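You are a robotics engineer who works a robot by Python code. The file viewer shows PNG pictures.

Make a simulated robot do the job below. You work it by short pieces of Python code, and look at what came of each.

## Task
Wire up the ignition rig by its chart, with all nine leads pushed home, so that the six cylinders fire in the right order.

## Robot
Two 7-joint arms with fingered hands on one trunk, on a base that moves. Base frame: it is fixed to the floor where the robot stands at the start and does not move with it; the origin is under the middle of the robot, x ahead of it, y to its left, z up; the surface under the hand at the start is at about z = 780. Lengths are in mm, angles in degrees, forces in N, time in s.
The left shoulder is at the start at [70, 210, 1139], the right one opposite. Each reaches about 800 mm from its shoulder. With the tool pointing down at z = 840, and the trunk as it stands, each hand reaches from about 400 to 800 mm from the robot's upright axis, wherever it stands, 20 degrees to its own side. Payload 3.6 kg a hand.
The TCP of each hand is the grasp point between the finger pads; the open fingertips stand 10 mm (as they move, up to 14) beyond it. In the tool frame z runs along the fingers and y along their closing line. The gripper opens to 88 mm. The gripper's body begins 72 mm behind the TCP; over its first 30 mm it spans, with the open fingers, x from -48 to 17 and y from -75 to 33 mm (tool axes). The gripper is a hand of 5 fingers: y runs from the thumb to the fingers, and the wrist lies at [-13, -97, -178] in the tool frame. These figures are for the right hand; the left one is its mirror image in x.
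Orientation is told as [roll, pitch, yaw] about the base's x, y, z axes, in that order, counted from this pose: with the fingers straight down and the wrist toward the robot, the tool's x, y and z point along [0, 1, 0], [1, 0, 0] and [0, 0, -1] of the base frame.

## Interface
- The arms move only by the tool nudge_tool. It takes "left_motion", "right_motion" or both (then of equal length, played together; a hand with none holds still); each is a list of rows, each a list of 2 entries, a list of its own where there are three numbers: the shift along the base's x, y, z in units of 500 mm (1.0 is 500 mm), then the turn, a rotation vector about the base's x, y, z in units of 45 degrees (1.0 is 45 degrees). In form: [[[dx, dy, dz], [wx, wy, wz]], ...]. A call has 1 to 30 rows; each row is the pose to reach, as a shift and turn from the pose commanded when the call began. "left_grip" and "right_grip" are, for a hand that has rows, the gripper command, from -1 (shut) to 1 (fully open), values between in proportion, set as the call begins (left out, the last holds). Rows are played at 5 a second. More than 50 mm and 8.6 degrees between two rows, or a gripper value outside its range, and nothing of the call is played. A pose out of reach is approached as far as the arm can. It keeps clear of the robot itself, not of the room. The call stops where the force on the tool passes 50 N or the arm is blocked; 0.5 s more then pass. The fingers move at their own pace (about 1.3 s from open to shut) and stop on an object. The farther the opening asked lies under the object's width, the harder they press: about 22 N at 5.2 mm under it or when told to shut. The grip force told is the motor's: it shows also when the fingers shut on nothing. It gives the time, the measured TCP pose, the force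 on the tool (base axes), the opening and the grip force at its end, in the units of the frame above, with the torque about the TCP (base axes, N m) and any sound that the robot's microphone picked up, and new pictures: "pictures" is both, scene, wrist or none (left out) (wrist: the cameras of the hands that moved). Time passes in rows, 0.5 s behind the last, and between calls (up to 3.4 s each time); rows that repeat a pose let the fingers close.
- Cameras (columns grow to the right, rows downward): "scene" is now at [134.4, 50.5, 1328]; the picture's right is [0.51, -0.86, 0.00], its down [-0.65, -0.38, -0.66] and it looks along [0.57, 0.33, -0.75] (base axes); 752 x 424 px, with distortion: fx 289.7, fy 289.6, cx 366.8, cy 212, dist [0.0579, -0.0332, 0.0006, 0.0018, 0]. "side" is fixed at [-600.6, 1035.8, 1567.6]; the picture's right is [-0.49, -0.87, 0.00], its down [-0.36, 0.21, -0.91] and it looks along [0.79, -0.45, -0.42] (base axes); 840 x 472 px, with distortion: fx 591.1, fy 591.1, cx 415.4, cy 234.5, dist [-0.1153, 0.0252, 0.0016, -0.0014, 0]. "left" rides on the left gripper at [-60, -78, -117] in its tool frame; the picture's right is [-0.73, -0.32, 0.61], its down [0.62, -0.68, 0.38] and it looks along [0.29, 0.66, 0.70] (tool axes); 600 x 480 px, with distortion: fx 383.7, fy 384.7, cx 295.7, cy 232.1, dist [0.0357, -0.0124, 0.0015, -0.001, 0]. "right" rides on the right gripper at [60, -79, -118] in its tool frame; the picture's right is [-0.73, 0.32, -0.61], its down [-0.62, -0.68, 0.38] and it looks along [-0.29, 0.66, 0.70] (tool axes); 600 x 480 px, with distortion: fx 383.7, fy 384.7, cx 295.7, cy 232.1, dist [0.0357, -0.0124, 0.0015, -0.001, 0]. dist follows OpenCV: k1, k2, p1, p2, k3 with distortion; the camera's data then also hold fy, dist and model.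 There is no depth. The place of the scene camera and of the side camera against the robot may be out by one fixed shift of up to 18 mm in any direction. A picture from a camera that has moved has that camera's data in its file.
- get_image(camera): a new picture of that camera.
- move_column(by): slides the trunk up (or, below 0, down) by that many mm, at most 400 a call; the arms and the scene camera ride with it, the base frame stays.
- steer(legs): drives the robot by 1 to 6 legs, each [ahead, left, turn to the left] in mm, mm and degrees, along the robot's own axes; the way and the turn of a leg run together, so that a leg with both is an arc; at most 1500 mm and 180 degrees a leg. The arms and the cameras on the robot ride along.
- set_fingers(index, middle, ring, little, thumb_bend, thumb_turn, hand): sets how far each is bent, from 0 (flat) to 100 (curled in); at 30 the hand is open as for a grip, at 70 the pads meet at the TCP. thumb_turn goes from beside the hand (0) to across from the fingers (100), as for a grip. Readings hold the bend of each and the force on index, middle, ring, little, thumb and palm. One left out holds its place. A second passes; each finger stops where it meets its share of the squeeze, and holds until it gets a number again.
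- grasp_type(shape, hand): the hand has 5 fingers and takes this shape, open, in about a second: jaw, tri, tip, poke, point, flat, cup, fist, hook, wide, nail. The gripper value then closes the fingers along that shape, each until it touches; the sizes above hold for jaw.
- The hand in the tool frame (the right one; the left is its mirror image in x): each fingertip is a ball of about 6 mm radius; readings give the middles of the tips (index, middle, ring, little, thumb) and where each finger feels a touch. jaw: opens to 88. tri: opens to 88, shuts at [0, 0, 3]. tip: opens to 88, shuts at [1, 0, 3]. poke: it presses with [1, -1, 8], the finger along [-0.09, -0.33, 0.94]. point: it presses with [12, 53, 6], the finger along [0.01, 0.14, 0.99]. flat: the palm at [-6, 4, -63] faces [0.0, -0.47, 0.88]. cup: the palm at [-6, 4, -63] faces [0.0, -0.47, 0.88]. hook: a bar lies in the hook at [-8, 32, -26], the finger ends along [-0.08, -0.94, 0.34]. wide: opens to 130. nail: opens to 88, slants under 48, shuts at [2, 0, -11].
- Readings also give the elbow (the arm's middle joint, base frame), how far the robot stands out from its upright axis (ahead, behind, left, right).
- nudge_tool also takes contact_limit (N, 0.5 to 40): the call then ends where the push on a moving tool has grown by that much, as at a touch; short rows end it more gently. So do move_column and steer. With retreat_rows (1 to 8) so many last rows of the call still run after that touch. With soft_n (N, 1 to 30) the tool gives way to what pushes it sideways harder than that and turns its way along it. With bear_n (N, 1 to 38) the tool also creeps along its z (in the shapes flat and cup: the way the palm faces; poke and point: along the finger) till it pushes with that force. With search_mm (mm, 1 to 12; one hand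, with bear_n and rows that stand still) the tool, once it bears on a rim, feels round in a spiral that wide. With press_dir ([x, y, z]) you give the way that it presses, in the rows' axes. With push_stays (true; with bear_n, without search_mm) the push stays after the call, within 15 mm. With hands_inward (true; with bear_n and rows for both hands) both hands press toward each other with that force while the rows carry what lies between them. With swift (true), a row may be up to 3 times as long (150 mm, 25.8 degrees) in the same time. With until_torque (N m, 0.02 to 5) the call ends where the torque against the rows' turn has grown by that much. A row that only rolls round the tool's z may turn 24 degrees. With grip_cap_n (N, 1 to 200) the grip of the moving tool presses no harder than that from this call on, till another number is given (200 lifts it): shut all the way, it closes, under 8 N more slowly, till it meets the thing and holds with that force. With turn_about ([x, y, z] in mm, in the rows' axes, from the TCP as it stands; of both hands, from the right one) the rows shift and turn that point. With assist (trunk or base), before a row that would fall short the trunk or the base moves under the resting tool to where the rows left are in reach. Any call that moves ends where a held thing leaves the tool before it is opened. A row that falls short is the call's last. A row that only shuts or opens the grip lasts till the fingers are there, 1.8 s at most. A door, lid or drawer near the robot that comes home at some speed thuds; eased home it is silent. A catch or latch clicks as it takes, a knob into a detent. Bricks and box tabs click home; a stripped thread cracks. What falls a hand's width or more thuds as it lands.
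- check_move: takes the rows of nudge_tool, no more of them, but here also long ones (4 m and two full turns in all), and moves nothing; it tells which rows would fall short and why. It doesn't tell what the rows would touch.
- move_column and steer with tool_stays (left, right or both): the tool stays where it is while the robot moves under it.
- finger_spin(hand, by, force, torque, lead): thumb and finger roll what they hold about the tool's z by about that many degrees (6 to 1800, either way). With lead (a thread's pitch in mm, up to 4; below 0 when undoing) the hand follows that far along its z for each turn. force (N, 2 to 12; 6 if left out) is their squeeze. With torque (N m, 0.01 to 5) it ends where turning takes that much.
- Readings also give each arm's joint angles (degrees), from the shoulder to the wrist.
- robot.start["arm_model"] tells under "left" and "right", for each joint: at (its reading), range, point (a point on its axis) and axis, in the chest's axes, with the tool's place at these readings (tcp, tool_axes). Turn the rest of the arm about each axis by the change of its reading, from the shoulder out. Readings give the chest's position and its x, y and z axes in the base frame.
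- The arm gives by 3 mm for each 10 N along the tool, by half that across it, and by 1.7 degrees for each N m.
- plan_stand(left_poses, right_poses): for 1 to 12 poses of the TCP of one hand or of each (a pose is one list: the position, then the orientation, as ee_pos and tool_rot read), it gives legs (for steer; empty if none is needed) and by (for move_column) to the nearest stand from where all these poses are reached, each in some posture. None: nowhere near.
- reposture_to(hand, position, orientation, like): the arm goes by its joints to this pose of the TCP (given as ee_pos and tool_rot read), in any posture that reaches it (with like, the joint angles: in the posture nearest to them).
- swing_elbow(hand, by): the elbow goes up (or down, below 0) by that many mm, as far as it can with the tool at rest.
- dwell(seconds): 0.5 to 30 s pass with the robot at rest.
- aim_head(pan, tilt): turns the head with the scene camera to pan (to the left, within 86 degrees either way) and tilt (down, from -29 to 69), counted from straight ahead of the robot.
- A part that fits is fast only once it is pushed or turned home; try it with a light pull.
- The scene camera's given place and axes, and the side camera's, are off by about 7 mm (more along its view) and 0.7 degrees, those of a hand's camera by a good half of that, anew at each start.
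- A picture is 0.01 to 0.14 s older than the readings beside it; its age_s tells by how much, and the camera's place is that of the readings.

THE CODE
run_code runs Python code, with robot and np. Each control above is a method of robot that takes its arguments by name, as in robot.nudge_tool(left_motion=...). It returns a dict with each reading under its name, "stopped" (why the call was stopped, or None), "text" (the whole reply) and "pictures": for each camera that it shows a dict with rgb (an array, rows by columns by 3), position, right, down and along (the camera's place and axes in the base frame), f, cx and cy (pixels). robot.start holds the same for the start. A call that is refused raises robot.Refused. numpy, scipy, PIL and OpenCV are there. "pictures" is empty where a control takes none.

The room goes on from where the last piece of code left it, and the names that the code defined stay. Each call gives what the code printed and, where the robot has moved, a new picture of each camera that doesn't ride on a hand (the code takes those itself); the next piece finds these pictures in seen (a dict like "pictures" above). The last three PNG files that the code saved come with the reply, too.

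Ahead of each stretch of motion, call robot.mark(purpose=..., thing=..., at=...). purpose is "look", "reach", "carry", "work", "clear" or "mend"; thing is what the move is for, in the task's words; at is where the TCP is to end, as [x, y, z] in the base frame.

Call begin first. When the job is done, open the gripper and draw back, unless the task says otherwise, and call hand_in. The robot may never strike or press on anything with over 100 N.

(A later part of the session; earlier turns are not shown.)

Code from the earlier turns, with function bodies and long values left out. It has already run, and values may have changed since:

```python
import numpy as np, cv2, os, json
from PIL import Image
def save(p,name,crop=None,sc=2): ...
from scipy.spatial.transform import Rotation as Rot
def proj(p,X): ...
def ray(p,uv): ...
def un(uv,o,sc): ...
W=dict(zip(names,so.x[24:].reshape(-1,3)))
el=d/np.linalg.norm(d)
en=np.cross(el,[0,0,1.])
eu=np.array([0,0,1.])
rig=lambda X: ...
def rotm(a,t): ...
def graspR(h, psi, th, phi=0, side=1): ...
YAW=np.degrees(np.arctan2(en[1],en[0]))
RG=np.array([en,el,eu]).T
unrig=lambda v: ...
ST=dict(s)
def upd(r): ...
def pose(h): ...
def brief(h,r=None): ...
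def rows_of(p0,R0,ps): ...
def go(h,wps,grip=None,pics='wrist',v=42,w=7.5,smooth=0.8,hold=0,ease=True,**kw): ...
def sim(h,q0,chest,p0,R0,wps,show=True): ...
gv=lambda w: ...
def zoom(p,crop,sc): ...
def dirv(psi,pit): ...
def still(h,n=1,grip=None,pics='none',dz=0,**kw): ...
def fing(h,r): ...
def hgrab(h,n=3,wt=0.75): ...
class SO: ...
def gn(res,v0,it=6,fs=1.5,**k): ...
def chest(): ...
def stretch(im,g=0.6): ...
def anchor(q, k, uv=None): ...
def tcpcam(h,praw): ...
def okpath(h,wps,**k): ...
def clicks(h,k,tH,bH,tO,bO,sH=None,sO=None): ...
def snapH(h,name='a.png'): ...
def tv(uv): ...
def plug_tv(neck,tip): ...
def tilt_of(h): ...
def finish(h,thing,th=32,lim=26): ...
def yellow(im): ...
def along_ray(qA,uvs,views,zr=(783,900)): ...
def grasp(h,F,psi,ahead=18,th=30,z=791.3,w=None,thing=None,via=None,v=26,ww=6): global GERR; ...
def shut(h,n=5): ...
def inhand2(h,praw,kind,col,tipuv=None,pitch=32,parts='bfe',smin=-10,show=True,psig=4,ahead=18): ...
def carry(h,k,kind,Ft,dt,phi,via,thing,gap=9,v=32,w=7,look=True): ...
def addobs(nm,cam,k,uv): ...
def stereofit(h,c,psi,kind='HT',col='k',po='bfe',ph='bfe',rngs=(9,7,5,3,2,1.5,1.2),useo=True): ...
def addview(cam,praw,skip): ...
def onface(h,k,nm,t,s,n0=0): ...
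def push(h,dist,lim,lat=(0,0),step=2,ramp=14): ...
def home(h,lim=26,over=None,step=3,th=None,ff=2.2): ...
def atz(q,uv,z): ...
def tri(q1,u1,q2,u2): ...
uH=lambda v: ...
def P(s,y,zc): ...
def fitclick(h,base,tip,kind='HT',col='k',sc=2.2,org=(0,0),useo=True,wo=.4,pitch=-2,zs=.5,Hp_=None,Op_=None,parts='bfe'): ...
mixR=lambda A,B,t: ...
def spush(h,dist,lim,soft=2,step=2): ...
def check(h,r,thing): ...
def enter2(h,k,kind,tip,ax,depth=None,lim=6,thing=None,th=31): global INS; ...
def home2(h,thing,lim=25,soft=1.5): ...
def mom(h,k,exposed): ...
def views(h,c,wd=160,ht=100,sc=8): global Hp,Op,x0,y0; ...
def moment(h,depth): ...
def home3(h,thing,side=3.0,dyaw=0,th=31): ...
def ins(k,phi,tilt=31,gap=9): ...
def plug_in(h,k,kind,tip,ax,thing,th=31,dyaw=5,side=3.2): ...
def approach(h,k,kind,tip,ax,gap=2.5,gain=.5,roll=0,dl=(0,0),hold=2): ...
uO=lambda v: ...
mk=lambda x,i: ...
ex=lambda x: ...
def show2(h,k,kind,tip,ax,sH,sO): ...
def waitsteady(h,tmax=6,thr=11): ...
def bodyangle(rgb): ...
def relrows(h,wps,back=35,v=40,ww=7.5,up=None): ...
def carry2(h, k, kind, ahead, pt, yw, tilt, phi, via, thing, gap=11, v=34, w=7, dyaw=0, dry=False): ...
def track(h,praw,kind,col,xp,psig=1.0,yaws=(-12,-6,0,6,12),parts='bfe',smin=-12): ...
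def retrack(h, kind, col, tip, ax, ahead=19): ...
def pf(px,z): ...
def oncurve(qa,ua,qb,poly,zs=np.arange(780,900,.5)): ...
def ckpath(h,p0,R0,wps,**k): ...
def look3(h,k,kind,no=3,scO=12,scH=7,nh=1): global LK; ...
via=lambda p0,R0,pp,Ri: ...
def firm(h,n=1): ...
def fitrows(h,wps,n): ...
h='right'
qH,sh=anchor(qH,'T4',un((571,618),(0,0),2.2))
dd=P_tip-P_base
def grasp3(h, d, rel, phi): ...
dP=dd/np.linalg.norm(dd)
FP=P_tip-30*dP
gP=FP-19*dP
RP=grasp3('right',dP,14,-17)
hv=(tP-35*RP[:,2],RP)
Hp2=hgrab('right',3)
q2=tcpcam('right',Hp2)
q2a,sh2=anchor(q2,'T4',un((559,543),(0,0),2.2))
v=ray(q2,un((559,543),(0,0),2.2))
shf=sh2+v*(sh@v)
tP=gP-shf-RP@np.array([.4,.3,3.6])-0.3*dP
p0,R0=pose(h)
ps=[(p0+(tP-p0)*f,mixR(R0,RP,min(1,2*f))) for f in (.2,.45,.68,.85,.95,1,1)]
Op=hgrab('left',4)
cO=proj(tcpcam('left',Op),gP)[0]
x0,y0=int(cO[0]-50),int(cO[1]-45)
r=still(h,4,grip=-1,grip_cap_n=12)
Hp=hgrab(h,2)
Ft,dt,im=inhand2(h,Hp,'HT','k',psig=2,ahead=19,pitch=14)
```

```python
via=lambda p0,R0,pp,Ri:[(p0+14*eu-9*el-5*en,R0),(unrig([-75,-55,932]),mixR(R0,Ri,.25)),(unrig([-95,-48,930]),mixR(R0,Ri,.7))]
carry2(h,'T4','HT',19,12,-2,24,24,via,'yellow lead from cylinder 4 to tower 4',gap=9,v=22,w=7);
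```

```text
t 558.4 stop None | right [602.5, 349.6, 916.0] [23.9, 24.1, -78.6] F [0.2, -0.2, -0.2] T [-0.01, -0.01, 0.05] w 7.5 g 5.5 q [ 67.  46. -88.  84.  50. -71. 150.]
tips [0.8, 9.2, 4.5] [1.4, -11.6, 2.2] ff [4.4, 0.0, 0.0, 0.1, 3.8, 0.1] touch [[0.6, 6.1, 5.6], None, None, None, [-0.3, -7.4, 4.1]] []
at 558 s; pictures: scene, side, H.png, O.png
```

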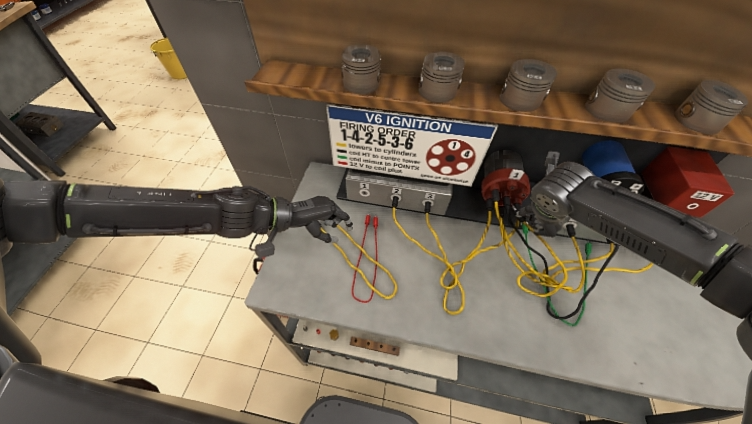

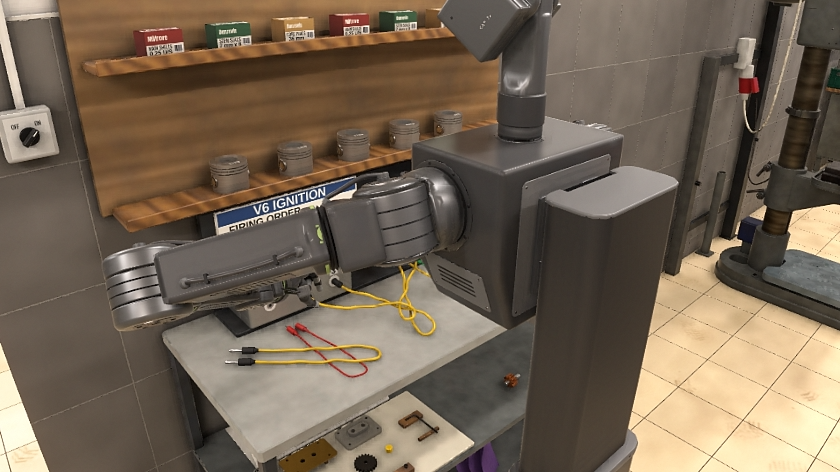

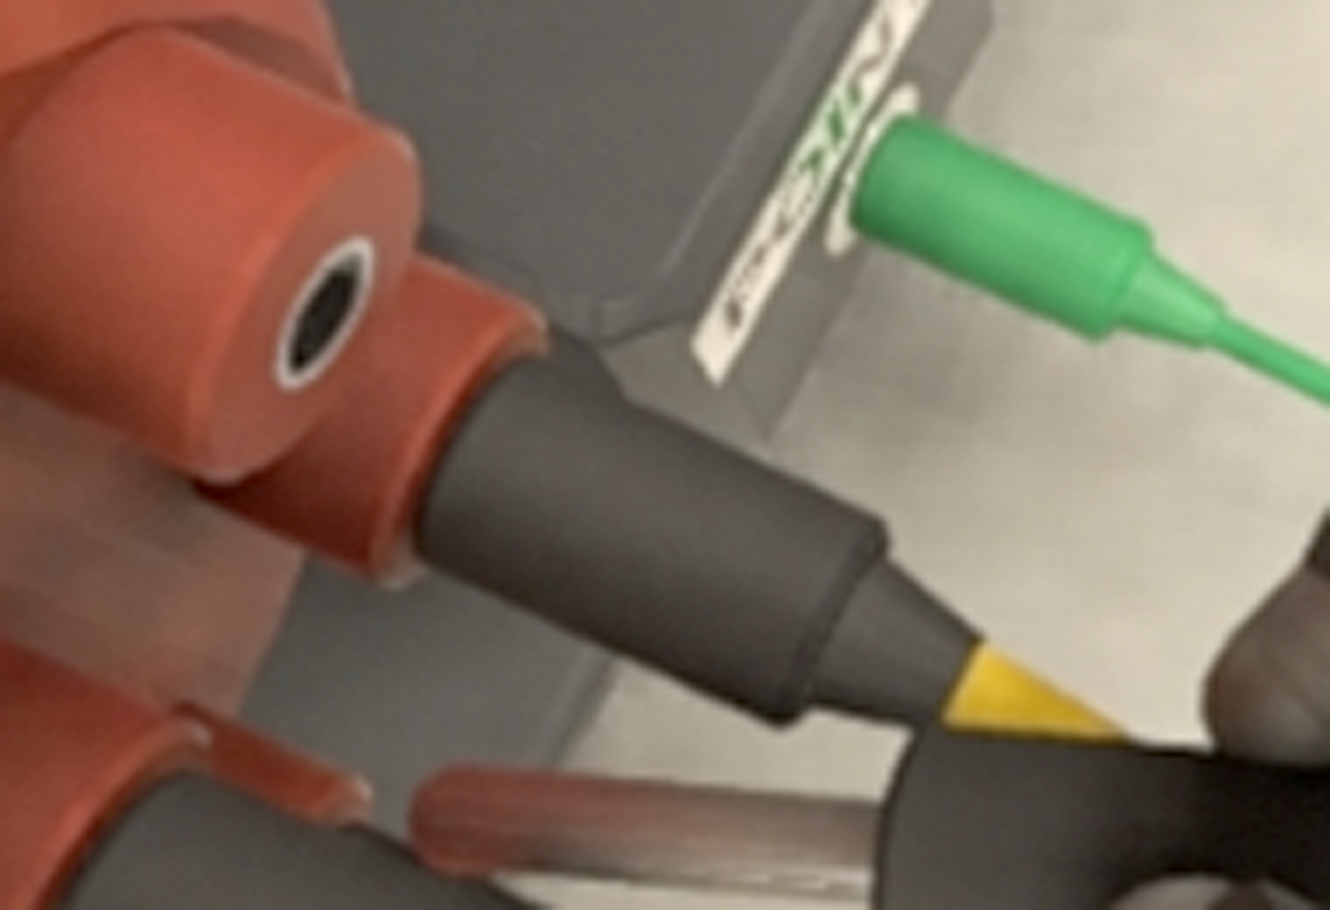

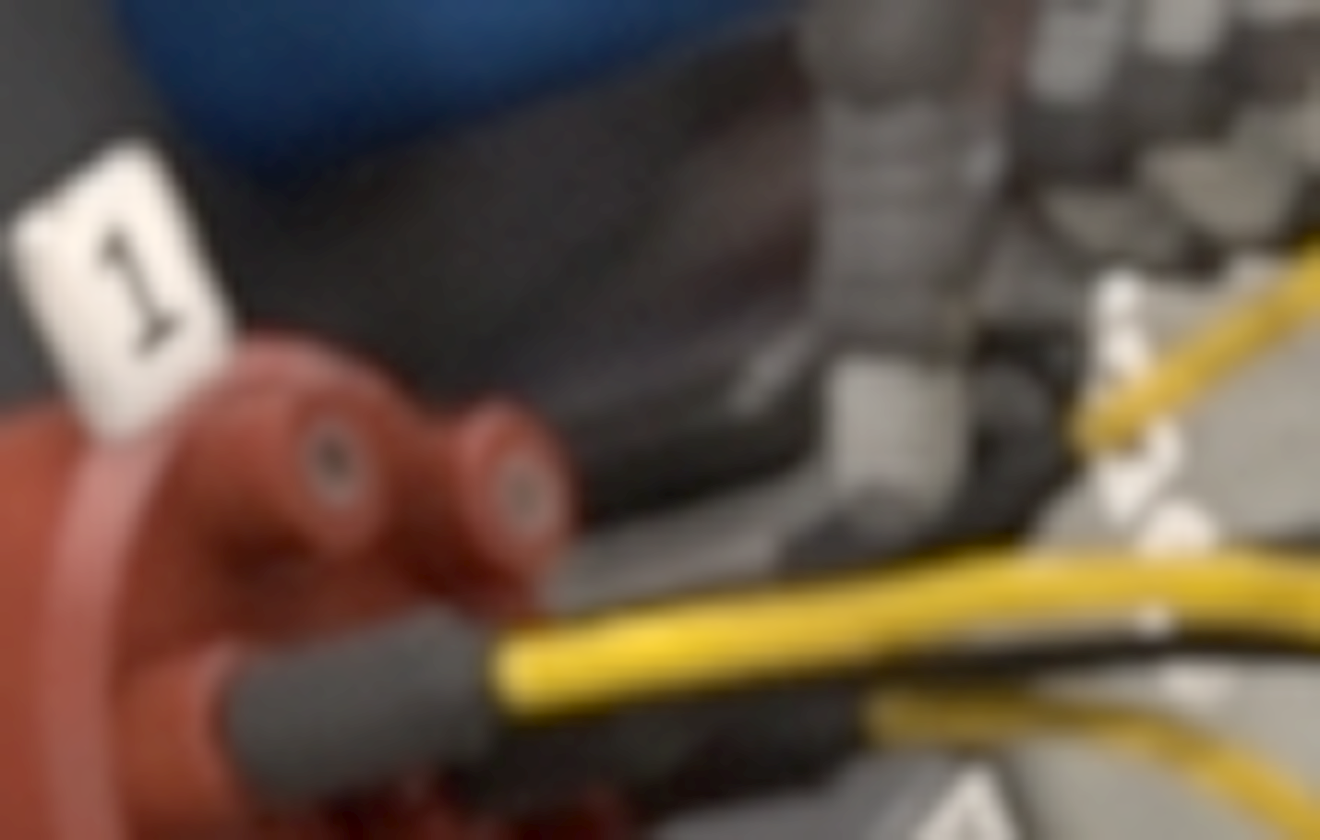

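```python
Hp=LK['H'][0]; Op=LK['O'][0]
uH=lambda v:un(v,LK['H'][1],LK['H'][2]); uO=lambda v:un(v,LK['O'][1],LK['O'][2])
qH,shH=anchor(tcpcam(h,Hp),'T4',uH((325,313))); qO,shO=anchor(tcpcam('left',Op),'T4',uO((523,492))); print(RG.T@shH,RG.T@shO)
p0,R0=pose(h); mid=p0+shH+R0@np.array([1.,-1.2,3.5])
def res(x):
    d=dirv(YAW+x[3],0)*np.cos(np.radians(x[4]))+eu*np.sin(np.radians(x[4])); F_=mid+RG@x[:3]; g=F_-mid; perp=g-(g@d)*d
    pb=proj(qH,F_+3*d)[0]; a,b=uH((412,815)),uH((878,848)); nn=np.array([-(b-a)[1],(b-a)[0]]); nn/=np.linalg.norm(nn)
    return np.r_[(proj(qH,F_+30*d)[0]-a)/.7,(pb-a)@nn/.5,(proj(qO,F_-37*d)[0]-uO((1078,436)))/.7,perp/1.5,(g@d-19.5)/1.5]
so=gn(res,np.array([18,3,-6,10,-20.]),it=12); x=so.x; print(x,so.fun)
d_=dirv(YAW+x[3],0)*np.cos(np.radians(x[4]))+eu*np.sin(np.radians(x[4])); F_=mid+RG@x[:3]; tip=F_+30*d_; ax=d_
print('tip',rig(tip),'tool dir',R0.T@d_,'pitch',np.degrees(np.arctan2((R0.T@d_)[2],(R0.T@d_)[0])))
Hp=hgrab(h,2); save(Hp['rgb'],'a.png',sc=2.2); Op=hgrab('left',4); Image.fromarray(stretch(zoom(Op,(280,20,580,220),4.5),.7)).save('b.png')
```

```text
[ 1.2 -0.4  0.5] [-0.8 -0.8  0.9]
[ 18.    7.9  -8.4  19.4 -11. ] [-0.2 -0.1 -0.   0.5 -1.5 -1.   0.6 -3.   0.9]
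tip [-11.7 -10.5 900.3] tool dir [ 0.7 -0.2  0.7] pitch 42.318379109084546
at 558 s; pictures: a.png, b.png
```

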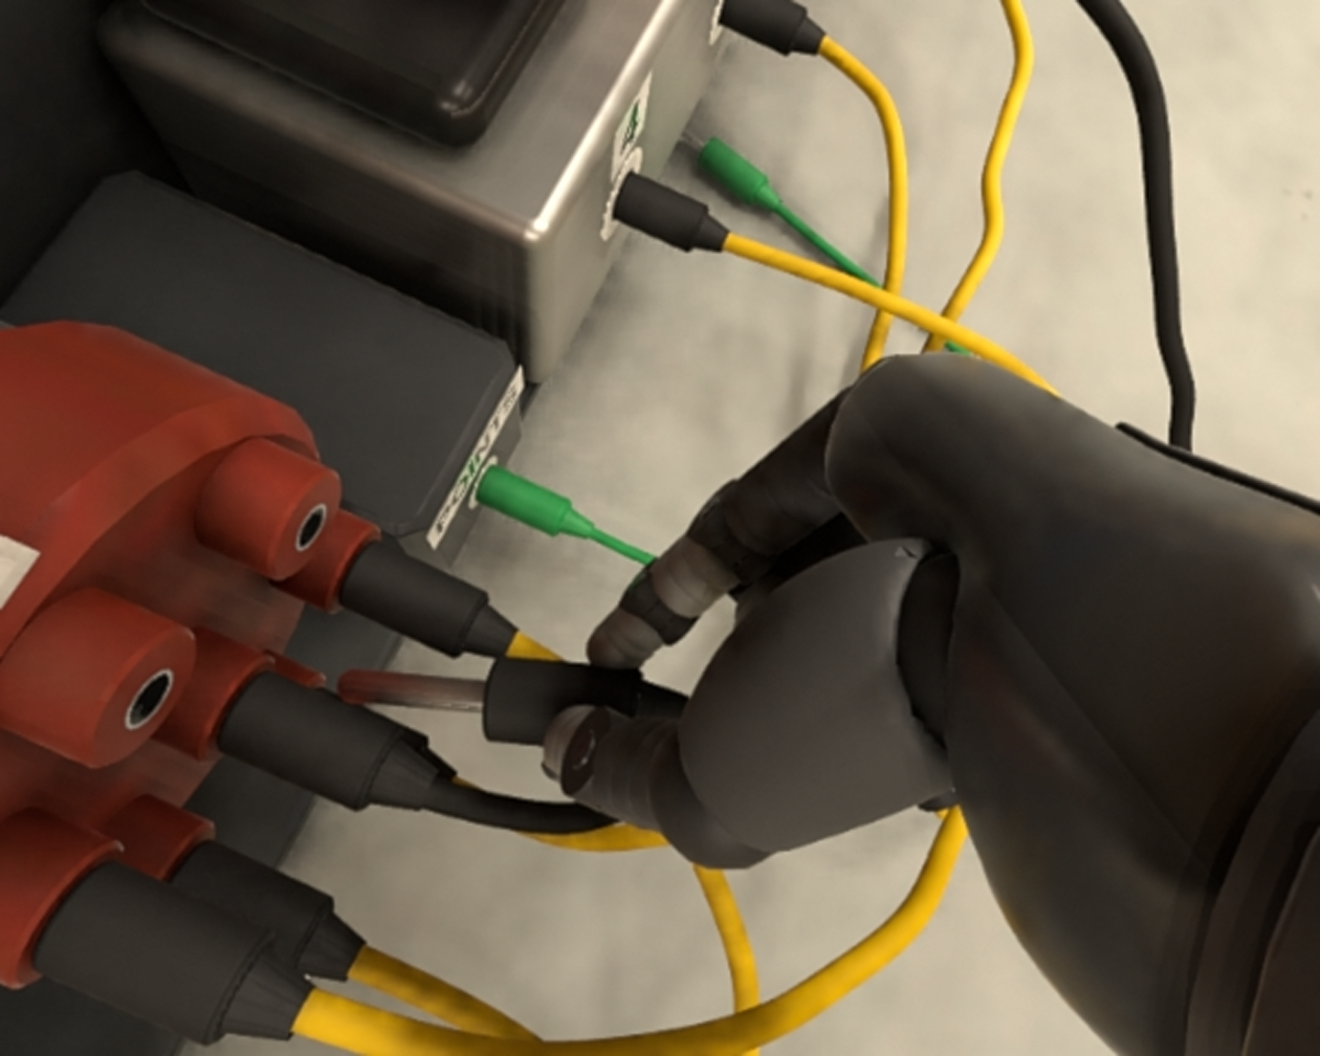

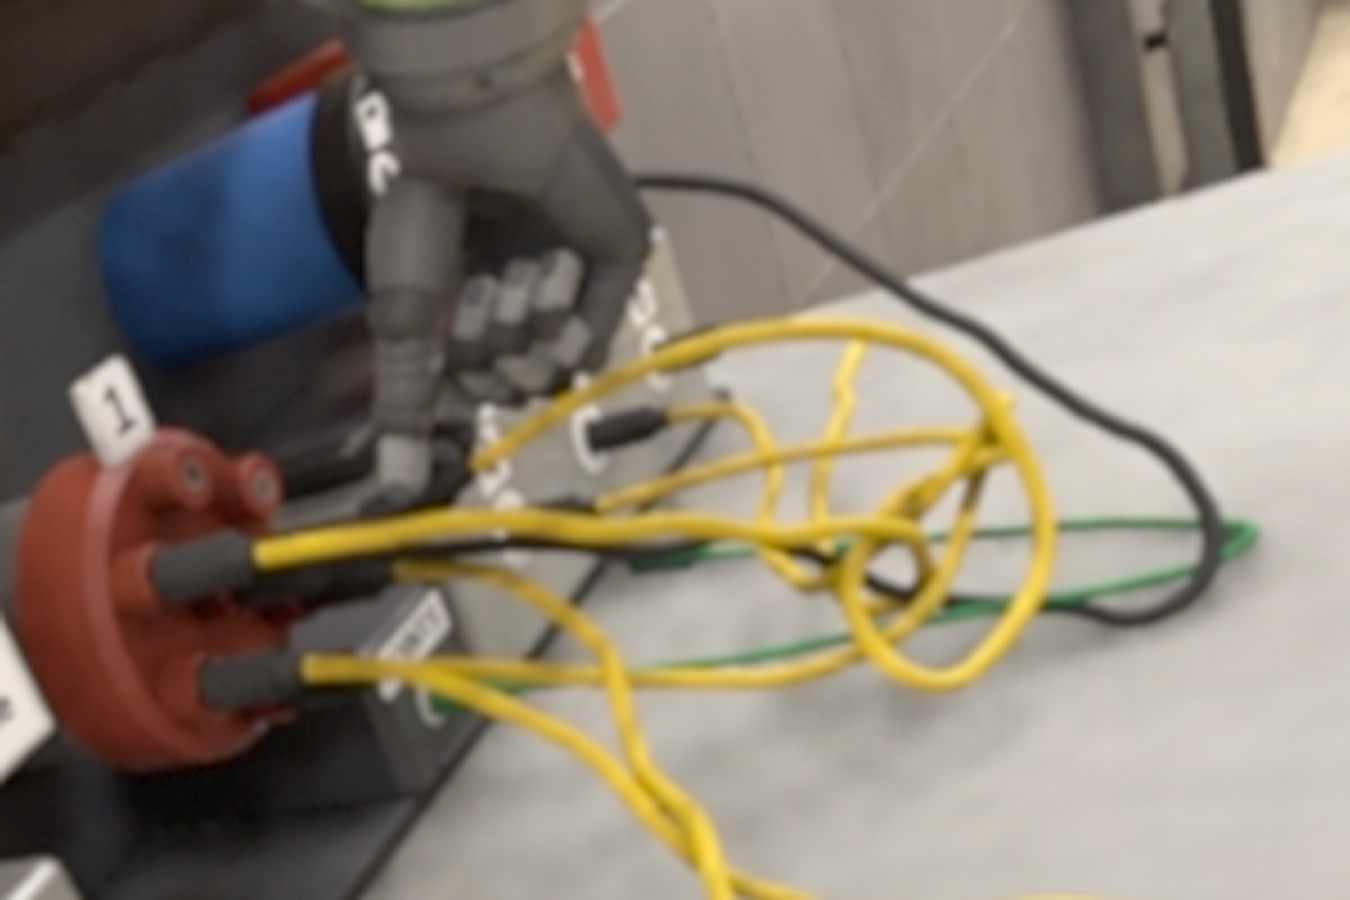

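```python
robot.mark(purpose='carry',thing='yellow lead from cylinder 4 to tower 4',at=(pose(h)[0]+W['T4']-6*en-tip).tolist())
p0,R0=pose(h); dR=Rot.from_rotvec(.45*np.cross(ax,en)).as_matrix(); pa,Ra=W['T4']-6.5*en+dR@(p0-tip),dR@R0
print(RG.T@(pa-p0),okpath(h,[(pa,Ra),(pa+45*en,Ra)],v=7,w=3))
r=go(h,[(pa,Ra)],v=6,w=2.5,hold=1,pics='none'); fing(h,r); print(tilt_of(h))
look3(h,'T4','HT');
```

```text
[  1.7 -14.8  19.1] (12, 'every row is in reach')
t 560.1 stop None | right [609.7, 335.0, 933.2] [29.6, 24.2, -84.8] F [0.5, -0.4, 0.5] T [-0.01, -0.03, 0.0] w 7.5 g 5.3 q [ 67.  48. -86.  88.  45. -74. 161.]
tips [0.8, 9.2, 4.5] [1.4, -11.6, 2.2] ff [4.3, 0.1, 0.0, 0.0, 3.7, 0.0] touch [[0.4, 5.8, 5.6], None, None, None, [0.4, -7.4, 4.2]] []
32.211518043678325
at 560 s; pictures: scene, side, H.png, O.png
```

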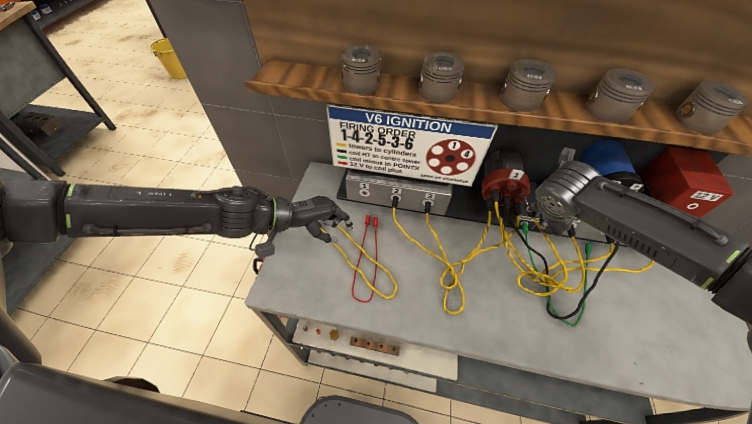

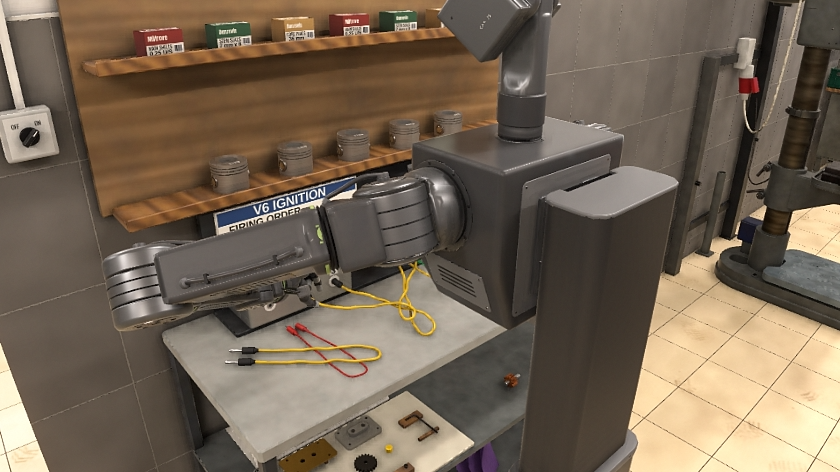

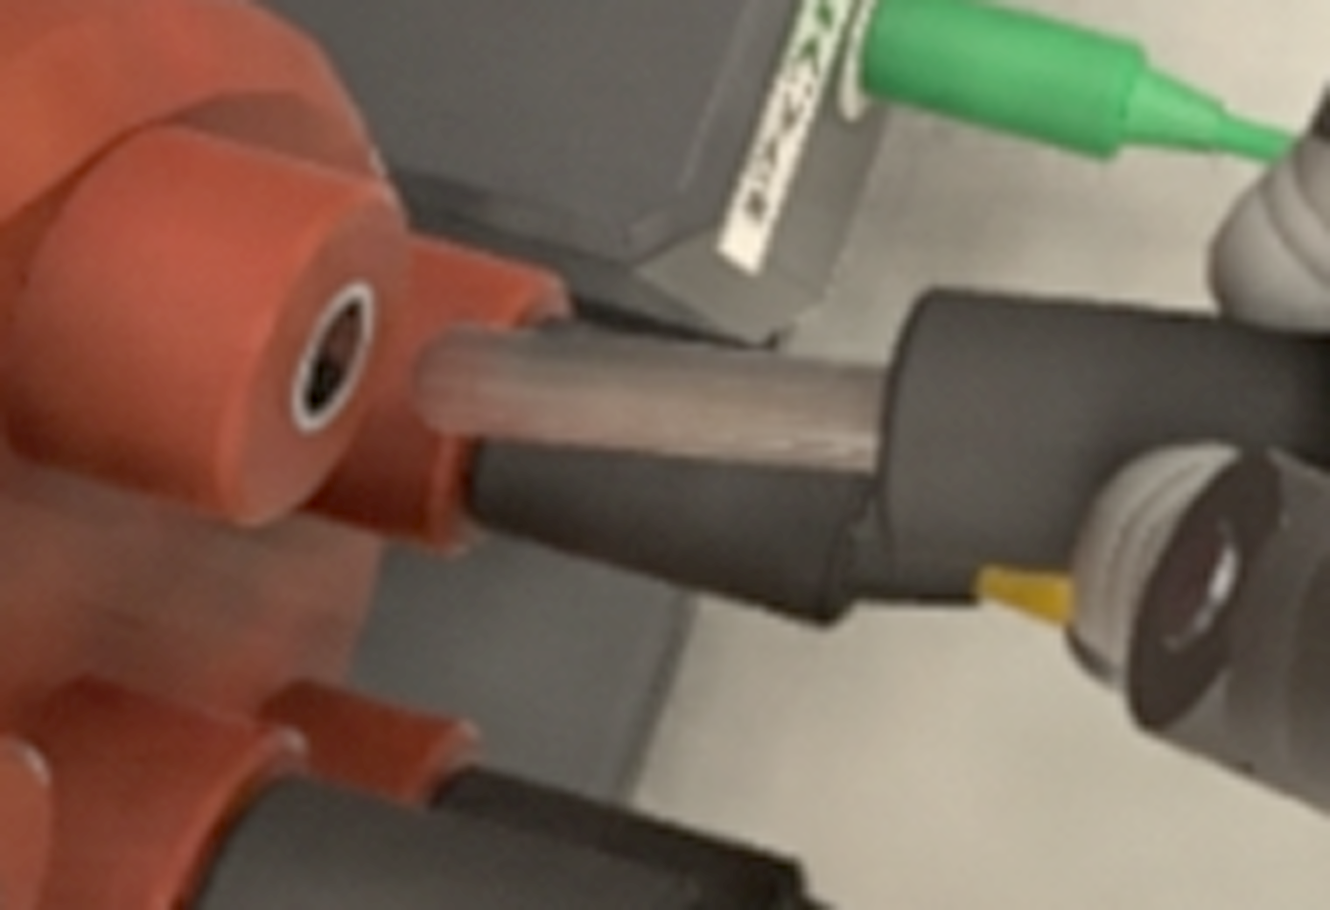

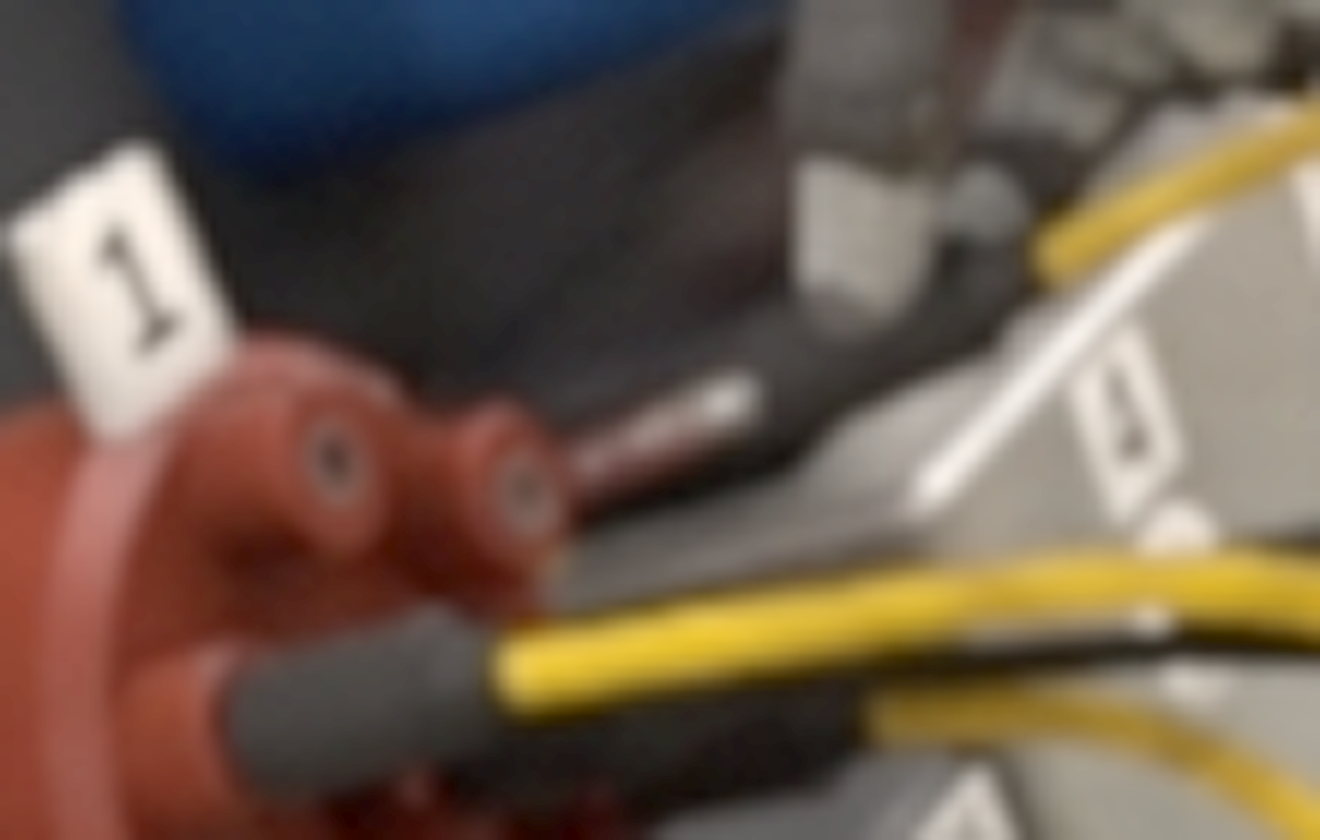

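```python
tip,ax=clicks(h,'T4',(415,378),(878,420),(562,483),(1042,263),sH=(333,357),sO=(523,492))
p0,R0=pose(h); tt=R0.T@(tip-RG@np.array([1.2,-.4,.5])-p0); dd=R0.T@ax; m=np.array([1.,-1.2,3.4]); g=tt-m; print('L',g@dd,'perp',g-(g@dd)*dd)
```

```text
anchor shifts [0.5 0.5 0.2] [-0.9 -0.9  1. ] | tip-socket [-5.  -0.1 -0.4] axis l,z [ 9.6 -4.8] obs px resid [-0.4  0.2]
tool tip [ 35.1 -12.3  39. ] pitch 40.7 yaw -12.5
L 49.776918772866935 perp [-3.7 -0.9  4. ]
at 560 s; pictures: none, as the robot has not moved
```

```python
r=enter2(h,'T4','HT',tip,ax,thing='yellow lead from cylinder 4 into tower 4',lim=5,th=31,depth=16)
look3(h,'T4','HT');
```

```text
t 563.2 stop stopped in row 11 (right hand): the force on the tool changed by as much as was asked; the commanded pose now lies on the row's line, as far along as the tool got | right [624.3, 347.4, 931.3] [29.6, 24.2, -84.8] F [-0.8, -2.0, 1.7] T [-0.01, -0.01, -0.01] w 8.0 g 5.0 q [ 68.  44. -87.  83.  46. -73. 160.]
tips [1.1, 6.1, 2.5] [2.4, -8.5, 0.8] ff [3.8, 0.0, 0.0, 0.0, 2.8, 0.1] touch [[0.0, 3.2, 5.5], None, None, None, [-0.5, -5.4, 4.5]] []
depth 12.7 to home [17.3  0.1 -2.2] F rig [-1.2 -1.8  1.7] tilt 32
at 563 s; pictures: scene, side, H.png, O.png
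```

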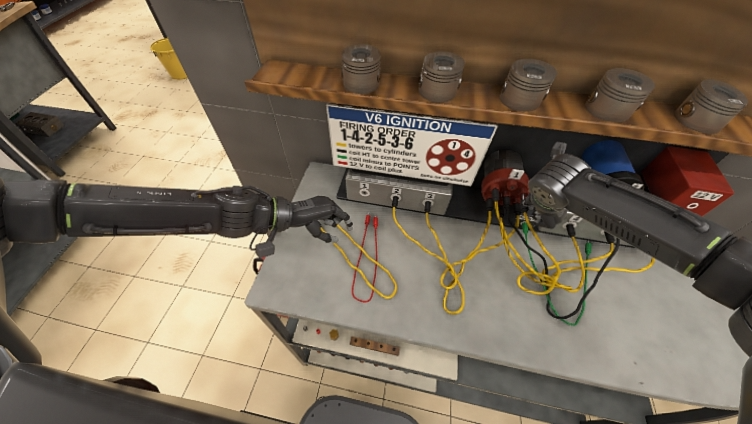

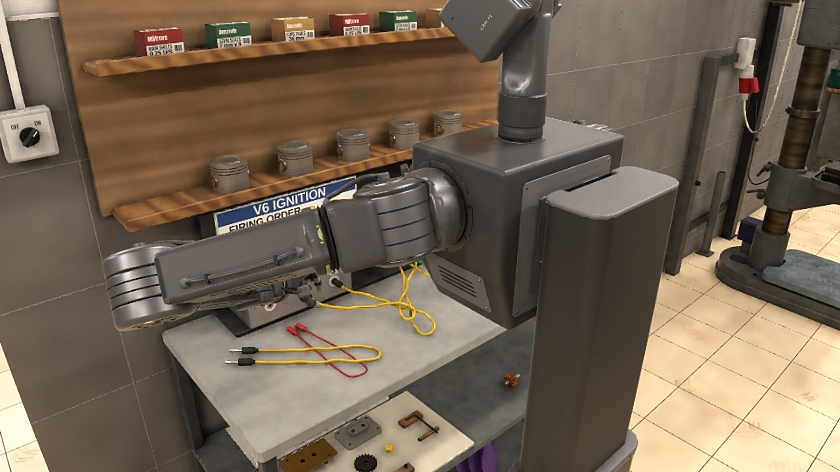

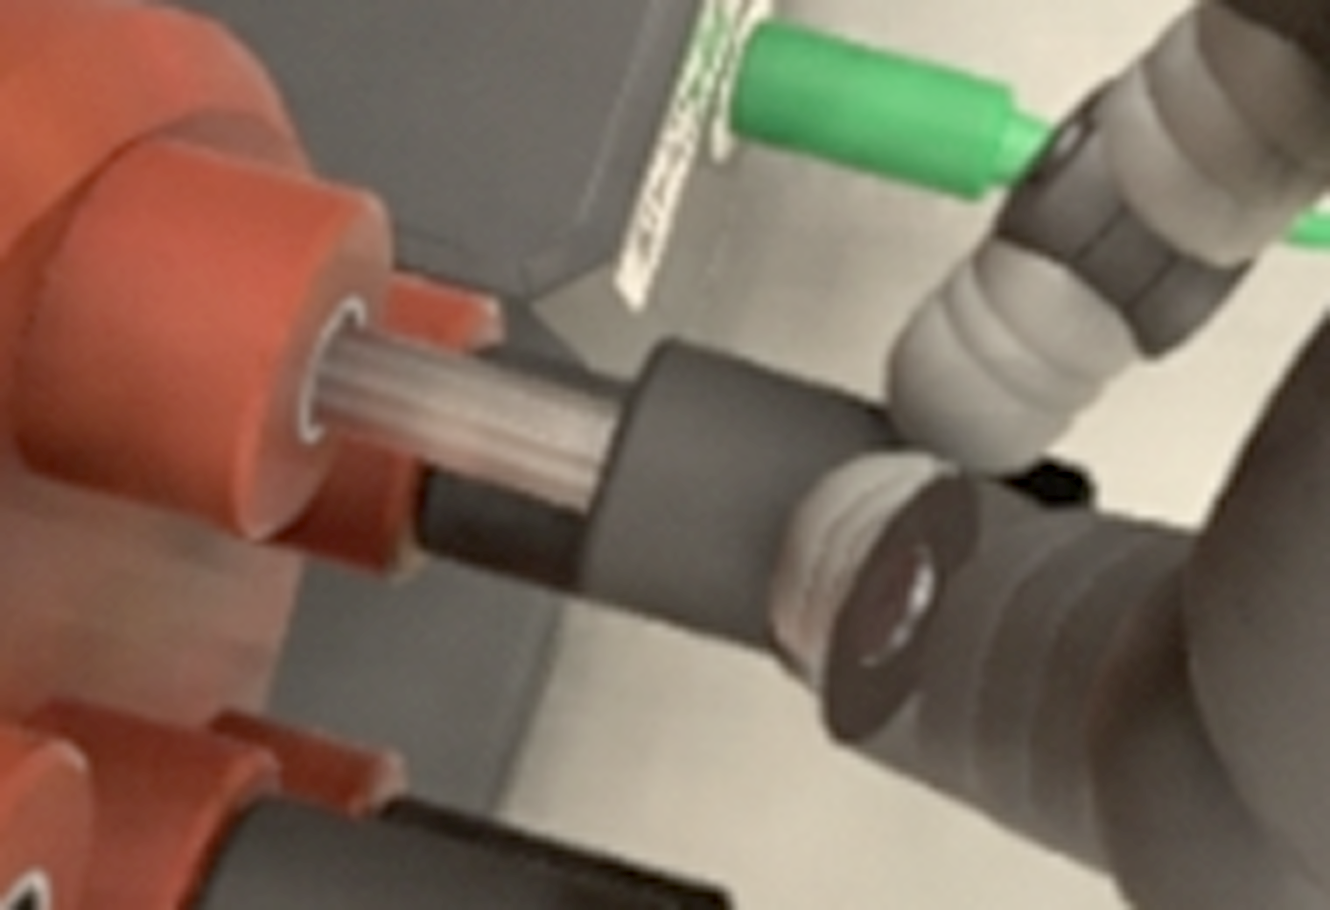

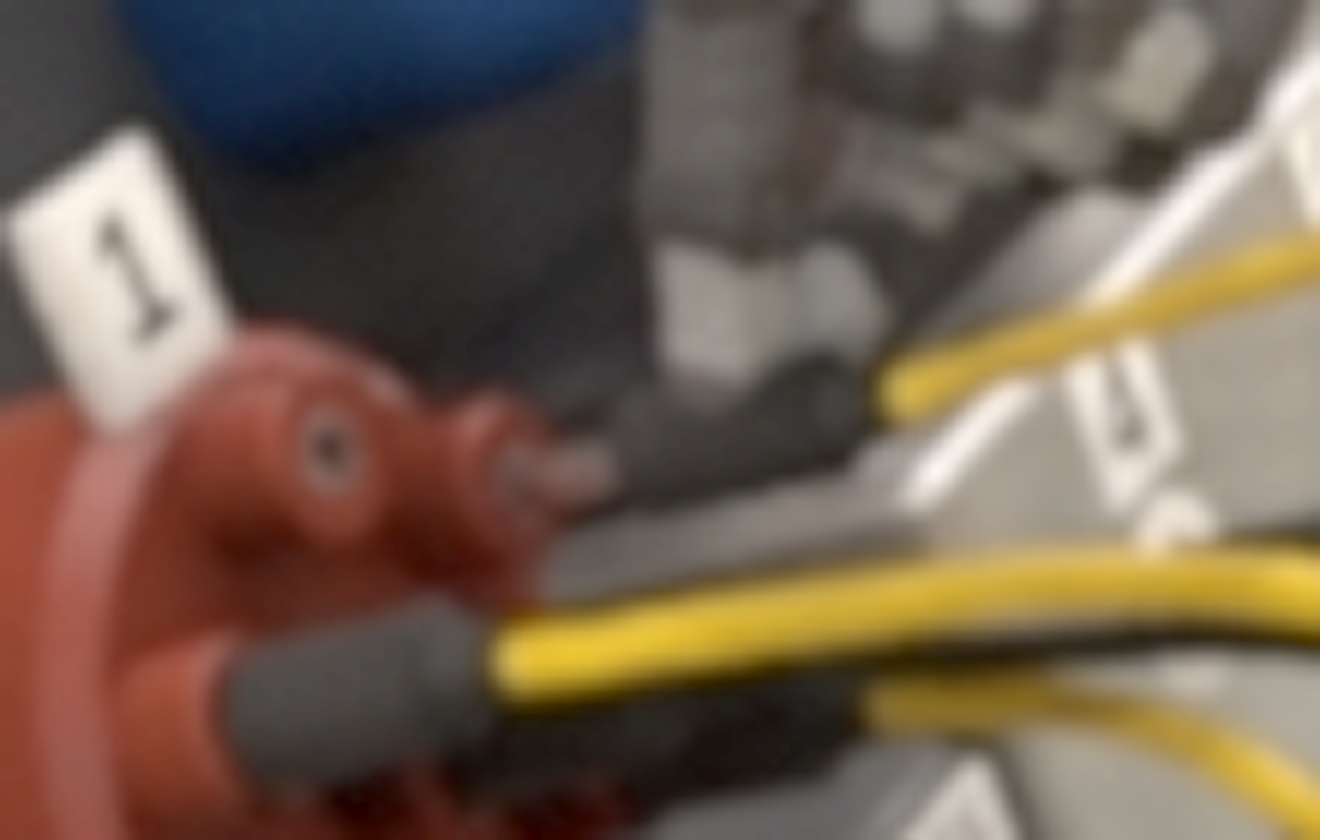

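```python
qH,shH=anchor(tcpcam(h,LK['H'][0]),'T4',uH((330,372)))
v=ray(qH,uH((604,456))); t_=np.linalg.lstsq(np.array([v,-en]).T,W['T4']-qH['position'],rcond=None)[0]; ex=-t_[1]; print('exposed %.1f'%ex,RG.T@shH)
p0,R0=pose(h); m=np.array([.4,-.8,3.3]); tg=W['T4']-(ex+19)*en-shH-R0@m; print(RG.T@(tg-p0))
robot.mark(purpose='mend',thing='yellow lead at tower 4',at=tg.tolist())
r=upd(robot.nudge_tool(right_motion=rows_of(p0,R0,[(p0,R0),(p0,R0),(p0+(tg-p0)*.5,R0),(tg,R0),(tg,R0)]),right_grip=gv(24))); brief(h); fing(h,r); print('err',RG.T@(tg-pose(h)[0]))
look3(h,'T4','HT');
```

```text
exposed 17.3 [ 0.6 -0.2  0.2]
[ 1.1  2.3 -5.6]
t 565.2 stop None | right [626.1, 349.9, 923.3] [29.6, 24.2, -84.8] F [0.3, 0.5, 0.4] T [0.01, -0.03, 0.01] w 25.8 g 0.0 q [ 68.  44. -87.  82.  46. -72. 160.]
tips [0.7, 19.5, 3.4] [-0.3, -18.0, 2.1] ff [0.0, 0.0, 0.1, 0.0, 0.1, 0.0] touch None []
err [-1.2  0.2  2.4]
at 565 s; pictures: scene, side, H.png, O.png
```

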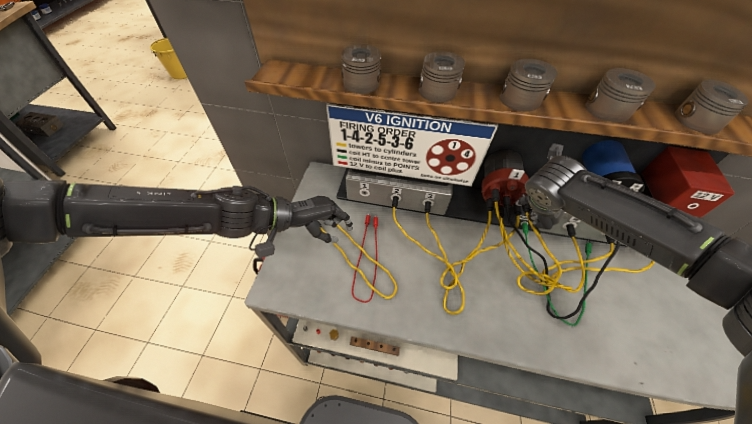

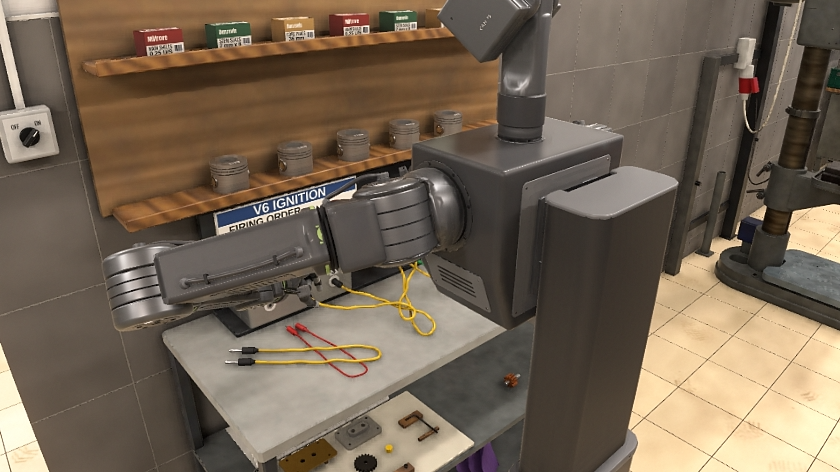

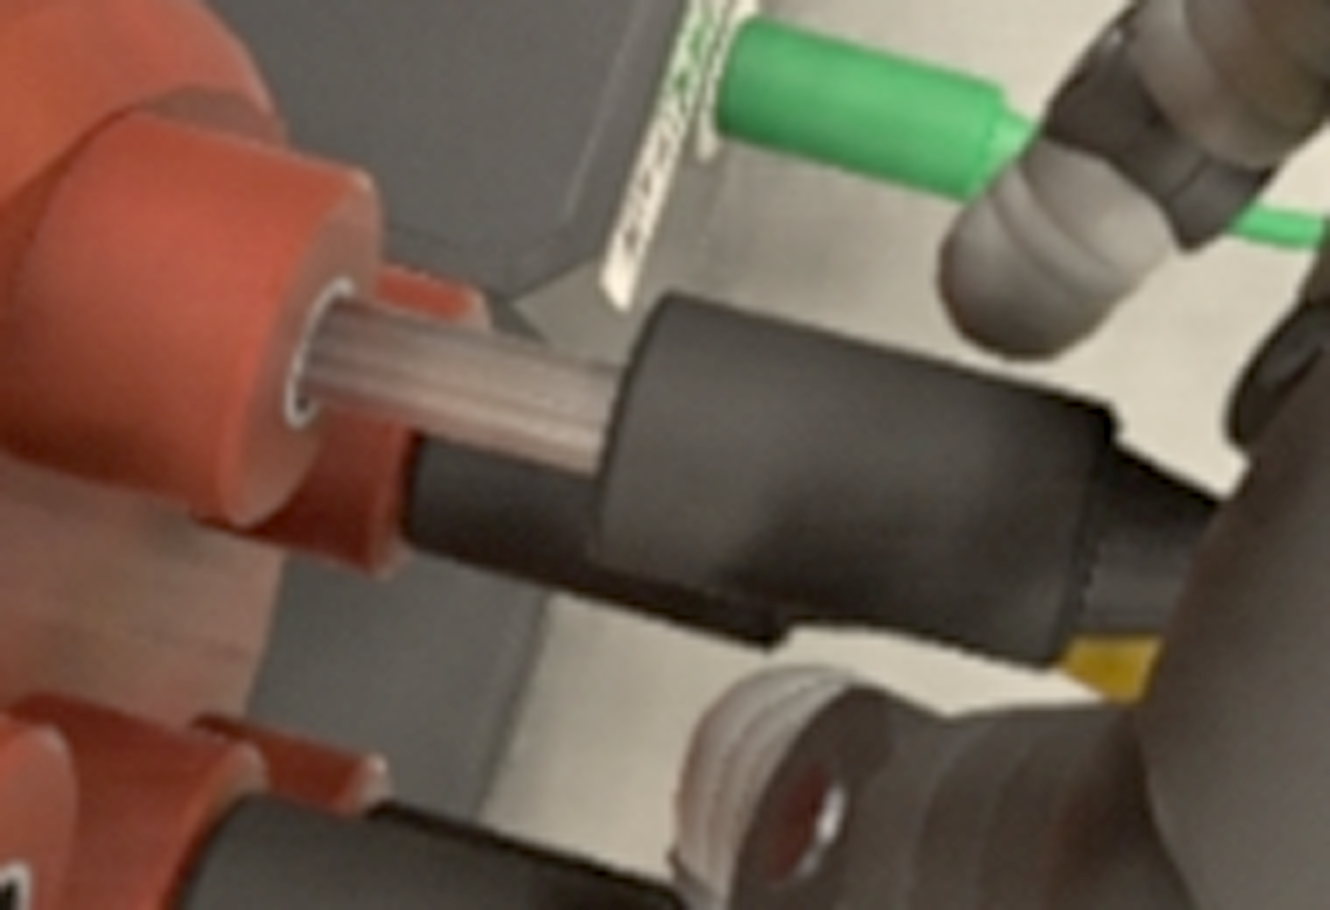

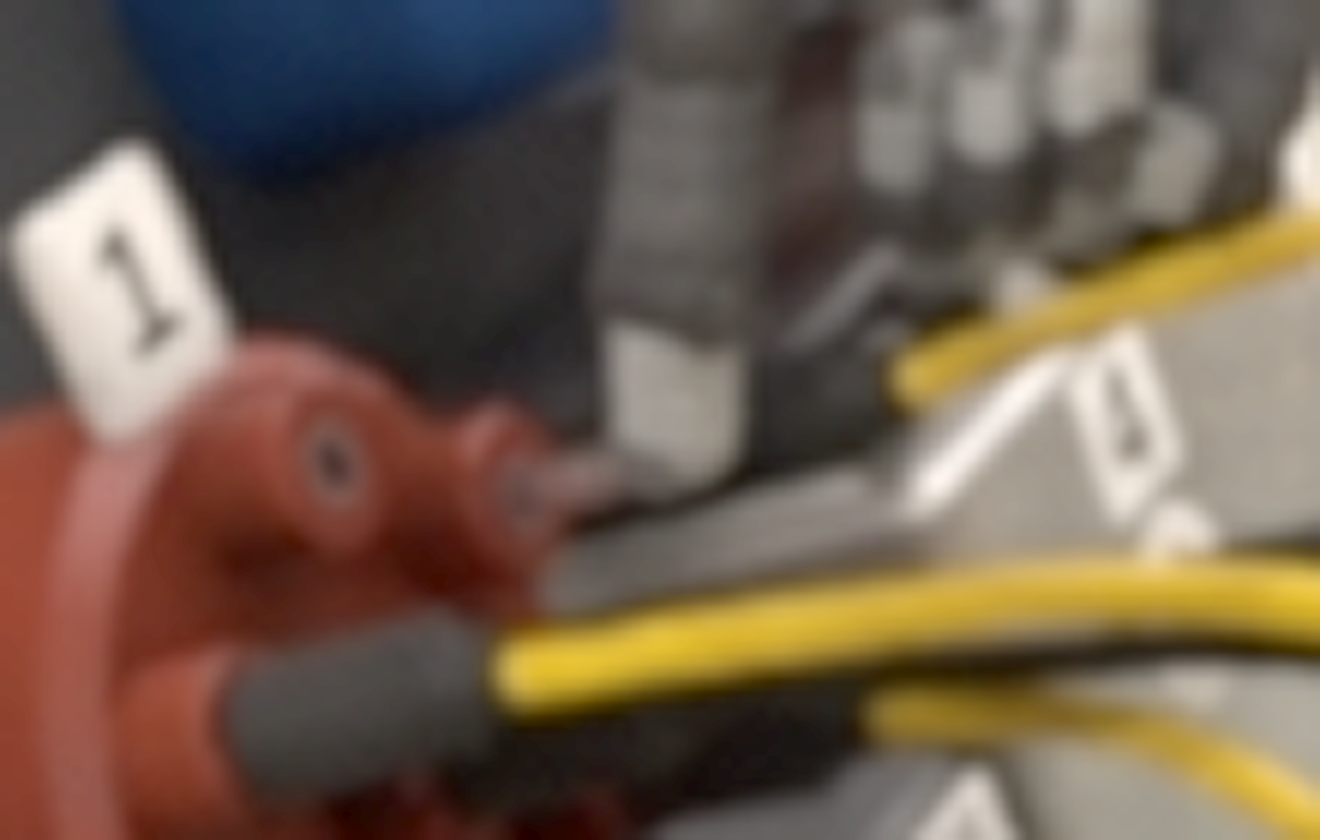

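```python
p0,R0=pose(h); t2=p0+RG@np.array([-1.5,-.3,2.0])
r=upd(robot.nudge_tool(right_motion=rows_of(p0,R0,[(t2,R0)]*4),right_grip=-1,grip_cap_n=200)); brief(h); fing(h,r); print('err',RG.T@(tg-pose(h)[0]))
p0,R0=pose(h); INS['home']=tg+17.6*en+en*((p0-tg)@en)
robot.mark(purpose='work',thing='yellow lead at tower 4',at=INS['home'].tolist())
tch=r[h+'_touch']
if tch and tch[0] and tch[4] and r[h+'_finger forces'][0]>12: r=home3(h,'yellow lead at tower 4',dyaw=0,side=2.8,th=31)
else: snapH(h)
```

```text
t 566.6 stop None | right [624.2, 350.7, 928.0] [29.6, 24.2, -84.8] F [0.3, -0.6, 0.0] T [0.03, 0.0, 0.03] w 9.1 g 16.3 q [ 68.  44. -87.  83.  46. -72. 160.]
tips [1.1, 9.2, 3.0] [-0.2, -10.1, 1.5] ff [19.9, 0.0, 0.0, 0.0, 17.6, 0.0] touch [[0.3, 7.5, 4.0], None, None, None, [0.3, -7.0, 3.1]] []
err [ 0.5 -0.9 -2.3]
  F rig [ 0.2 -0.6  0. ] M [0.033, -0.005, 0.058] lever 43 dF [0.  1.3 0.1]
t 568.3 stop None | right [634.1, 353.6, 929.8] [29.5, 24.0, -85.0] F [-9.4, -5.5, 1.5] T [-0.04, 0.08, -0.05] w 7.6 g 21.6 q [ 68.  42. -87.  79.  47. -72. 158.]
tips [1.1, 9.2, 3.0] [-2.1, -8.3, 0.5] ff [22.6, 0.1, 0.1, 0.0, 17.9, 0.0] touch [[-0.2, 6.9, 3.8], None, None, None, [-2.6, -6.1, 2.0]] []
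to home 7.3
  F rig [-10.3  -3.5   1.5] M [0.003, 0.067, 0.087] lever 37 dF [ 0.   2.3 -1.8]
t 570.5 stop None | right [648.7, 355.5, 930.6] [29.2, 24.1, -85.0] F [-15.5, -5.0, 2.2] T [-0.02, 0.09, -0.11] w 7.6 g 21.8 q [ 68.  39. -86.  73.  48. -71. 155.]
tips [0.3, 9.3, 2.9] [-3.9, -9.1, 0.9] ff [20.0, 0.0, 0.0, 0.0, 19.6, 0.0] touch [[0.0, 6.9, 4.1], None, None, None, [-4.1, -4.9, 2.2]] [('heard', 'snap')]
to home [-7.4 -0.7 -4.9] F rig [-16.2  -1.8   2.2] HEARD snap
  F rig [-16.2  -1.8   2.2] M [0.012, 0.021, -0.069] lever 27 dF [ 0.  -2.5 -0.8]
t 571.8 stop None | right [643.8, 353.6, 930.1] [29.7, 24.0, -84.9] F [5.5, -2.4, 0.2] T [-0.03, 0.01, -0.07] w 7.7 g 22.2 q [ 68.  41. -86.  77.  46. -72. 157.]
tips [1.7, 8.6, 2.4] [-1.3, -9.1, 1.0] ff [21.3, 0.0, 0.0, 0.0, 16.5, 0.0] touch [[0.8, 6.6, 4.0], None, None, None, [-2.1, -5.1, 2.5]] []
moved [-5.2 -0.9 -0.5] F rig [ 4.9 -3.5  0.2]
at 572 s; pictures: scene, side, a.png
```

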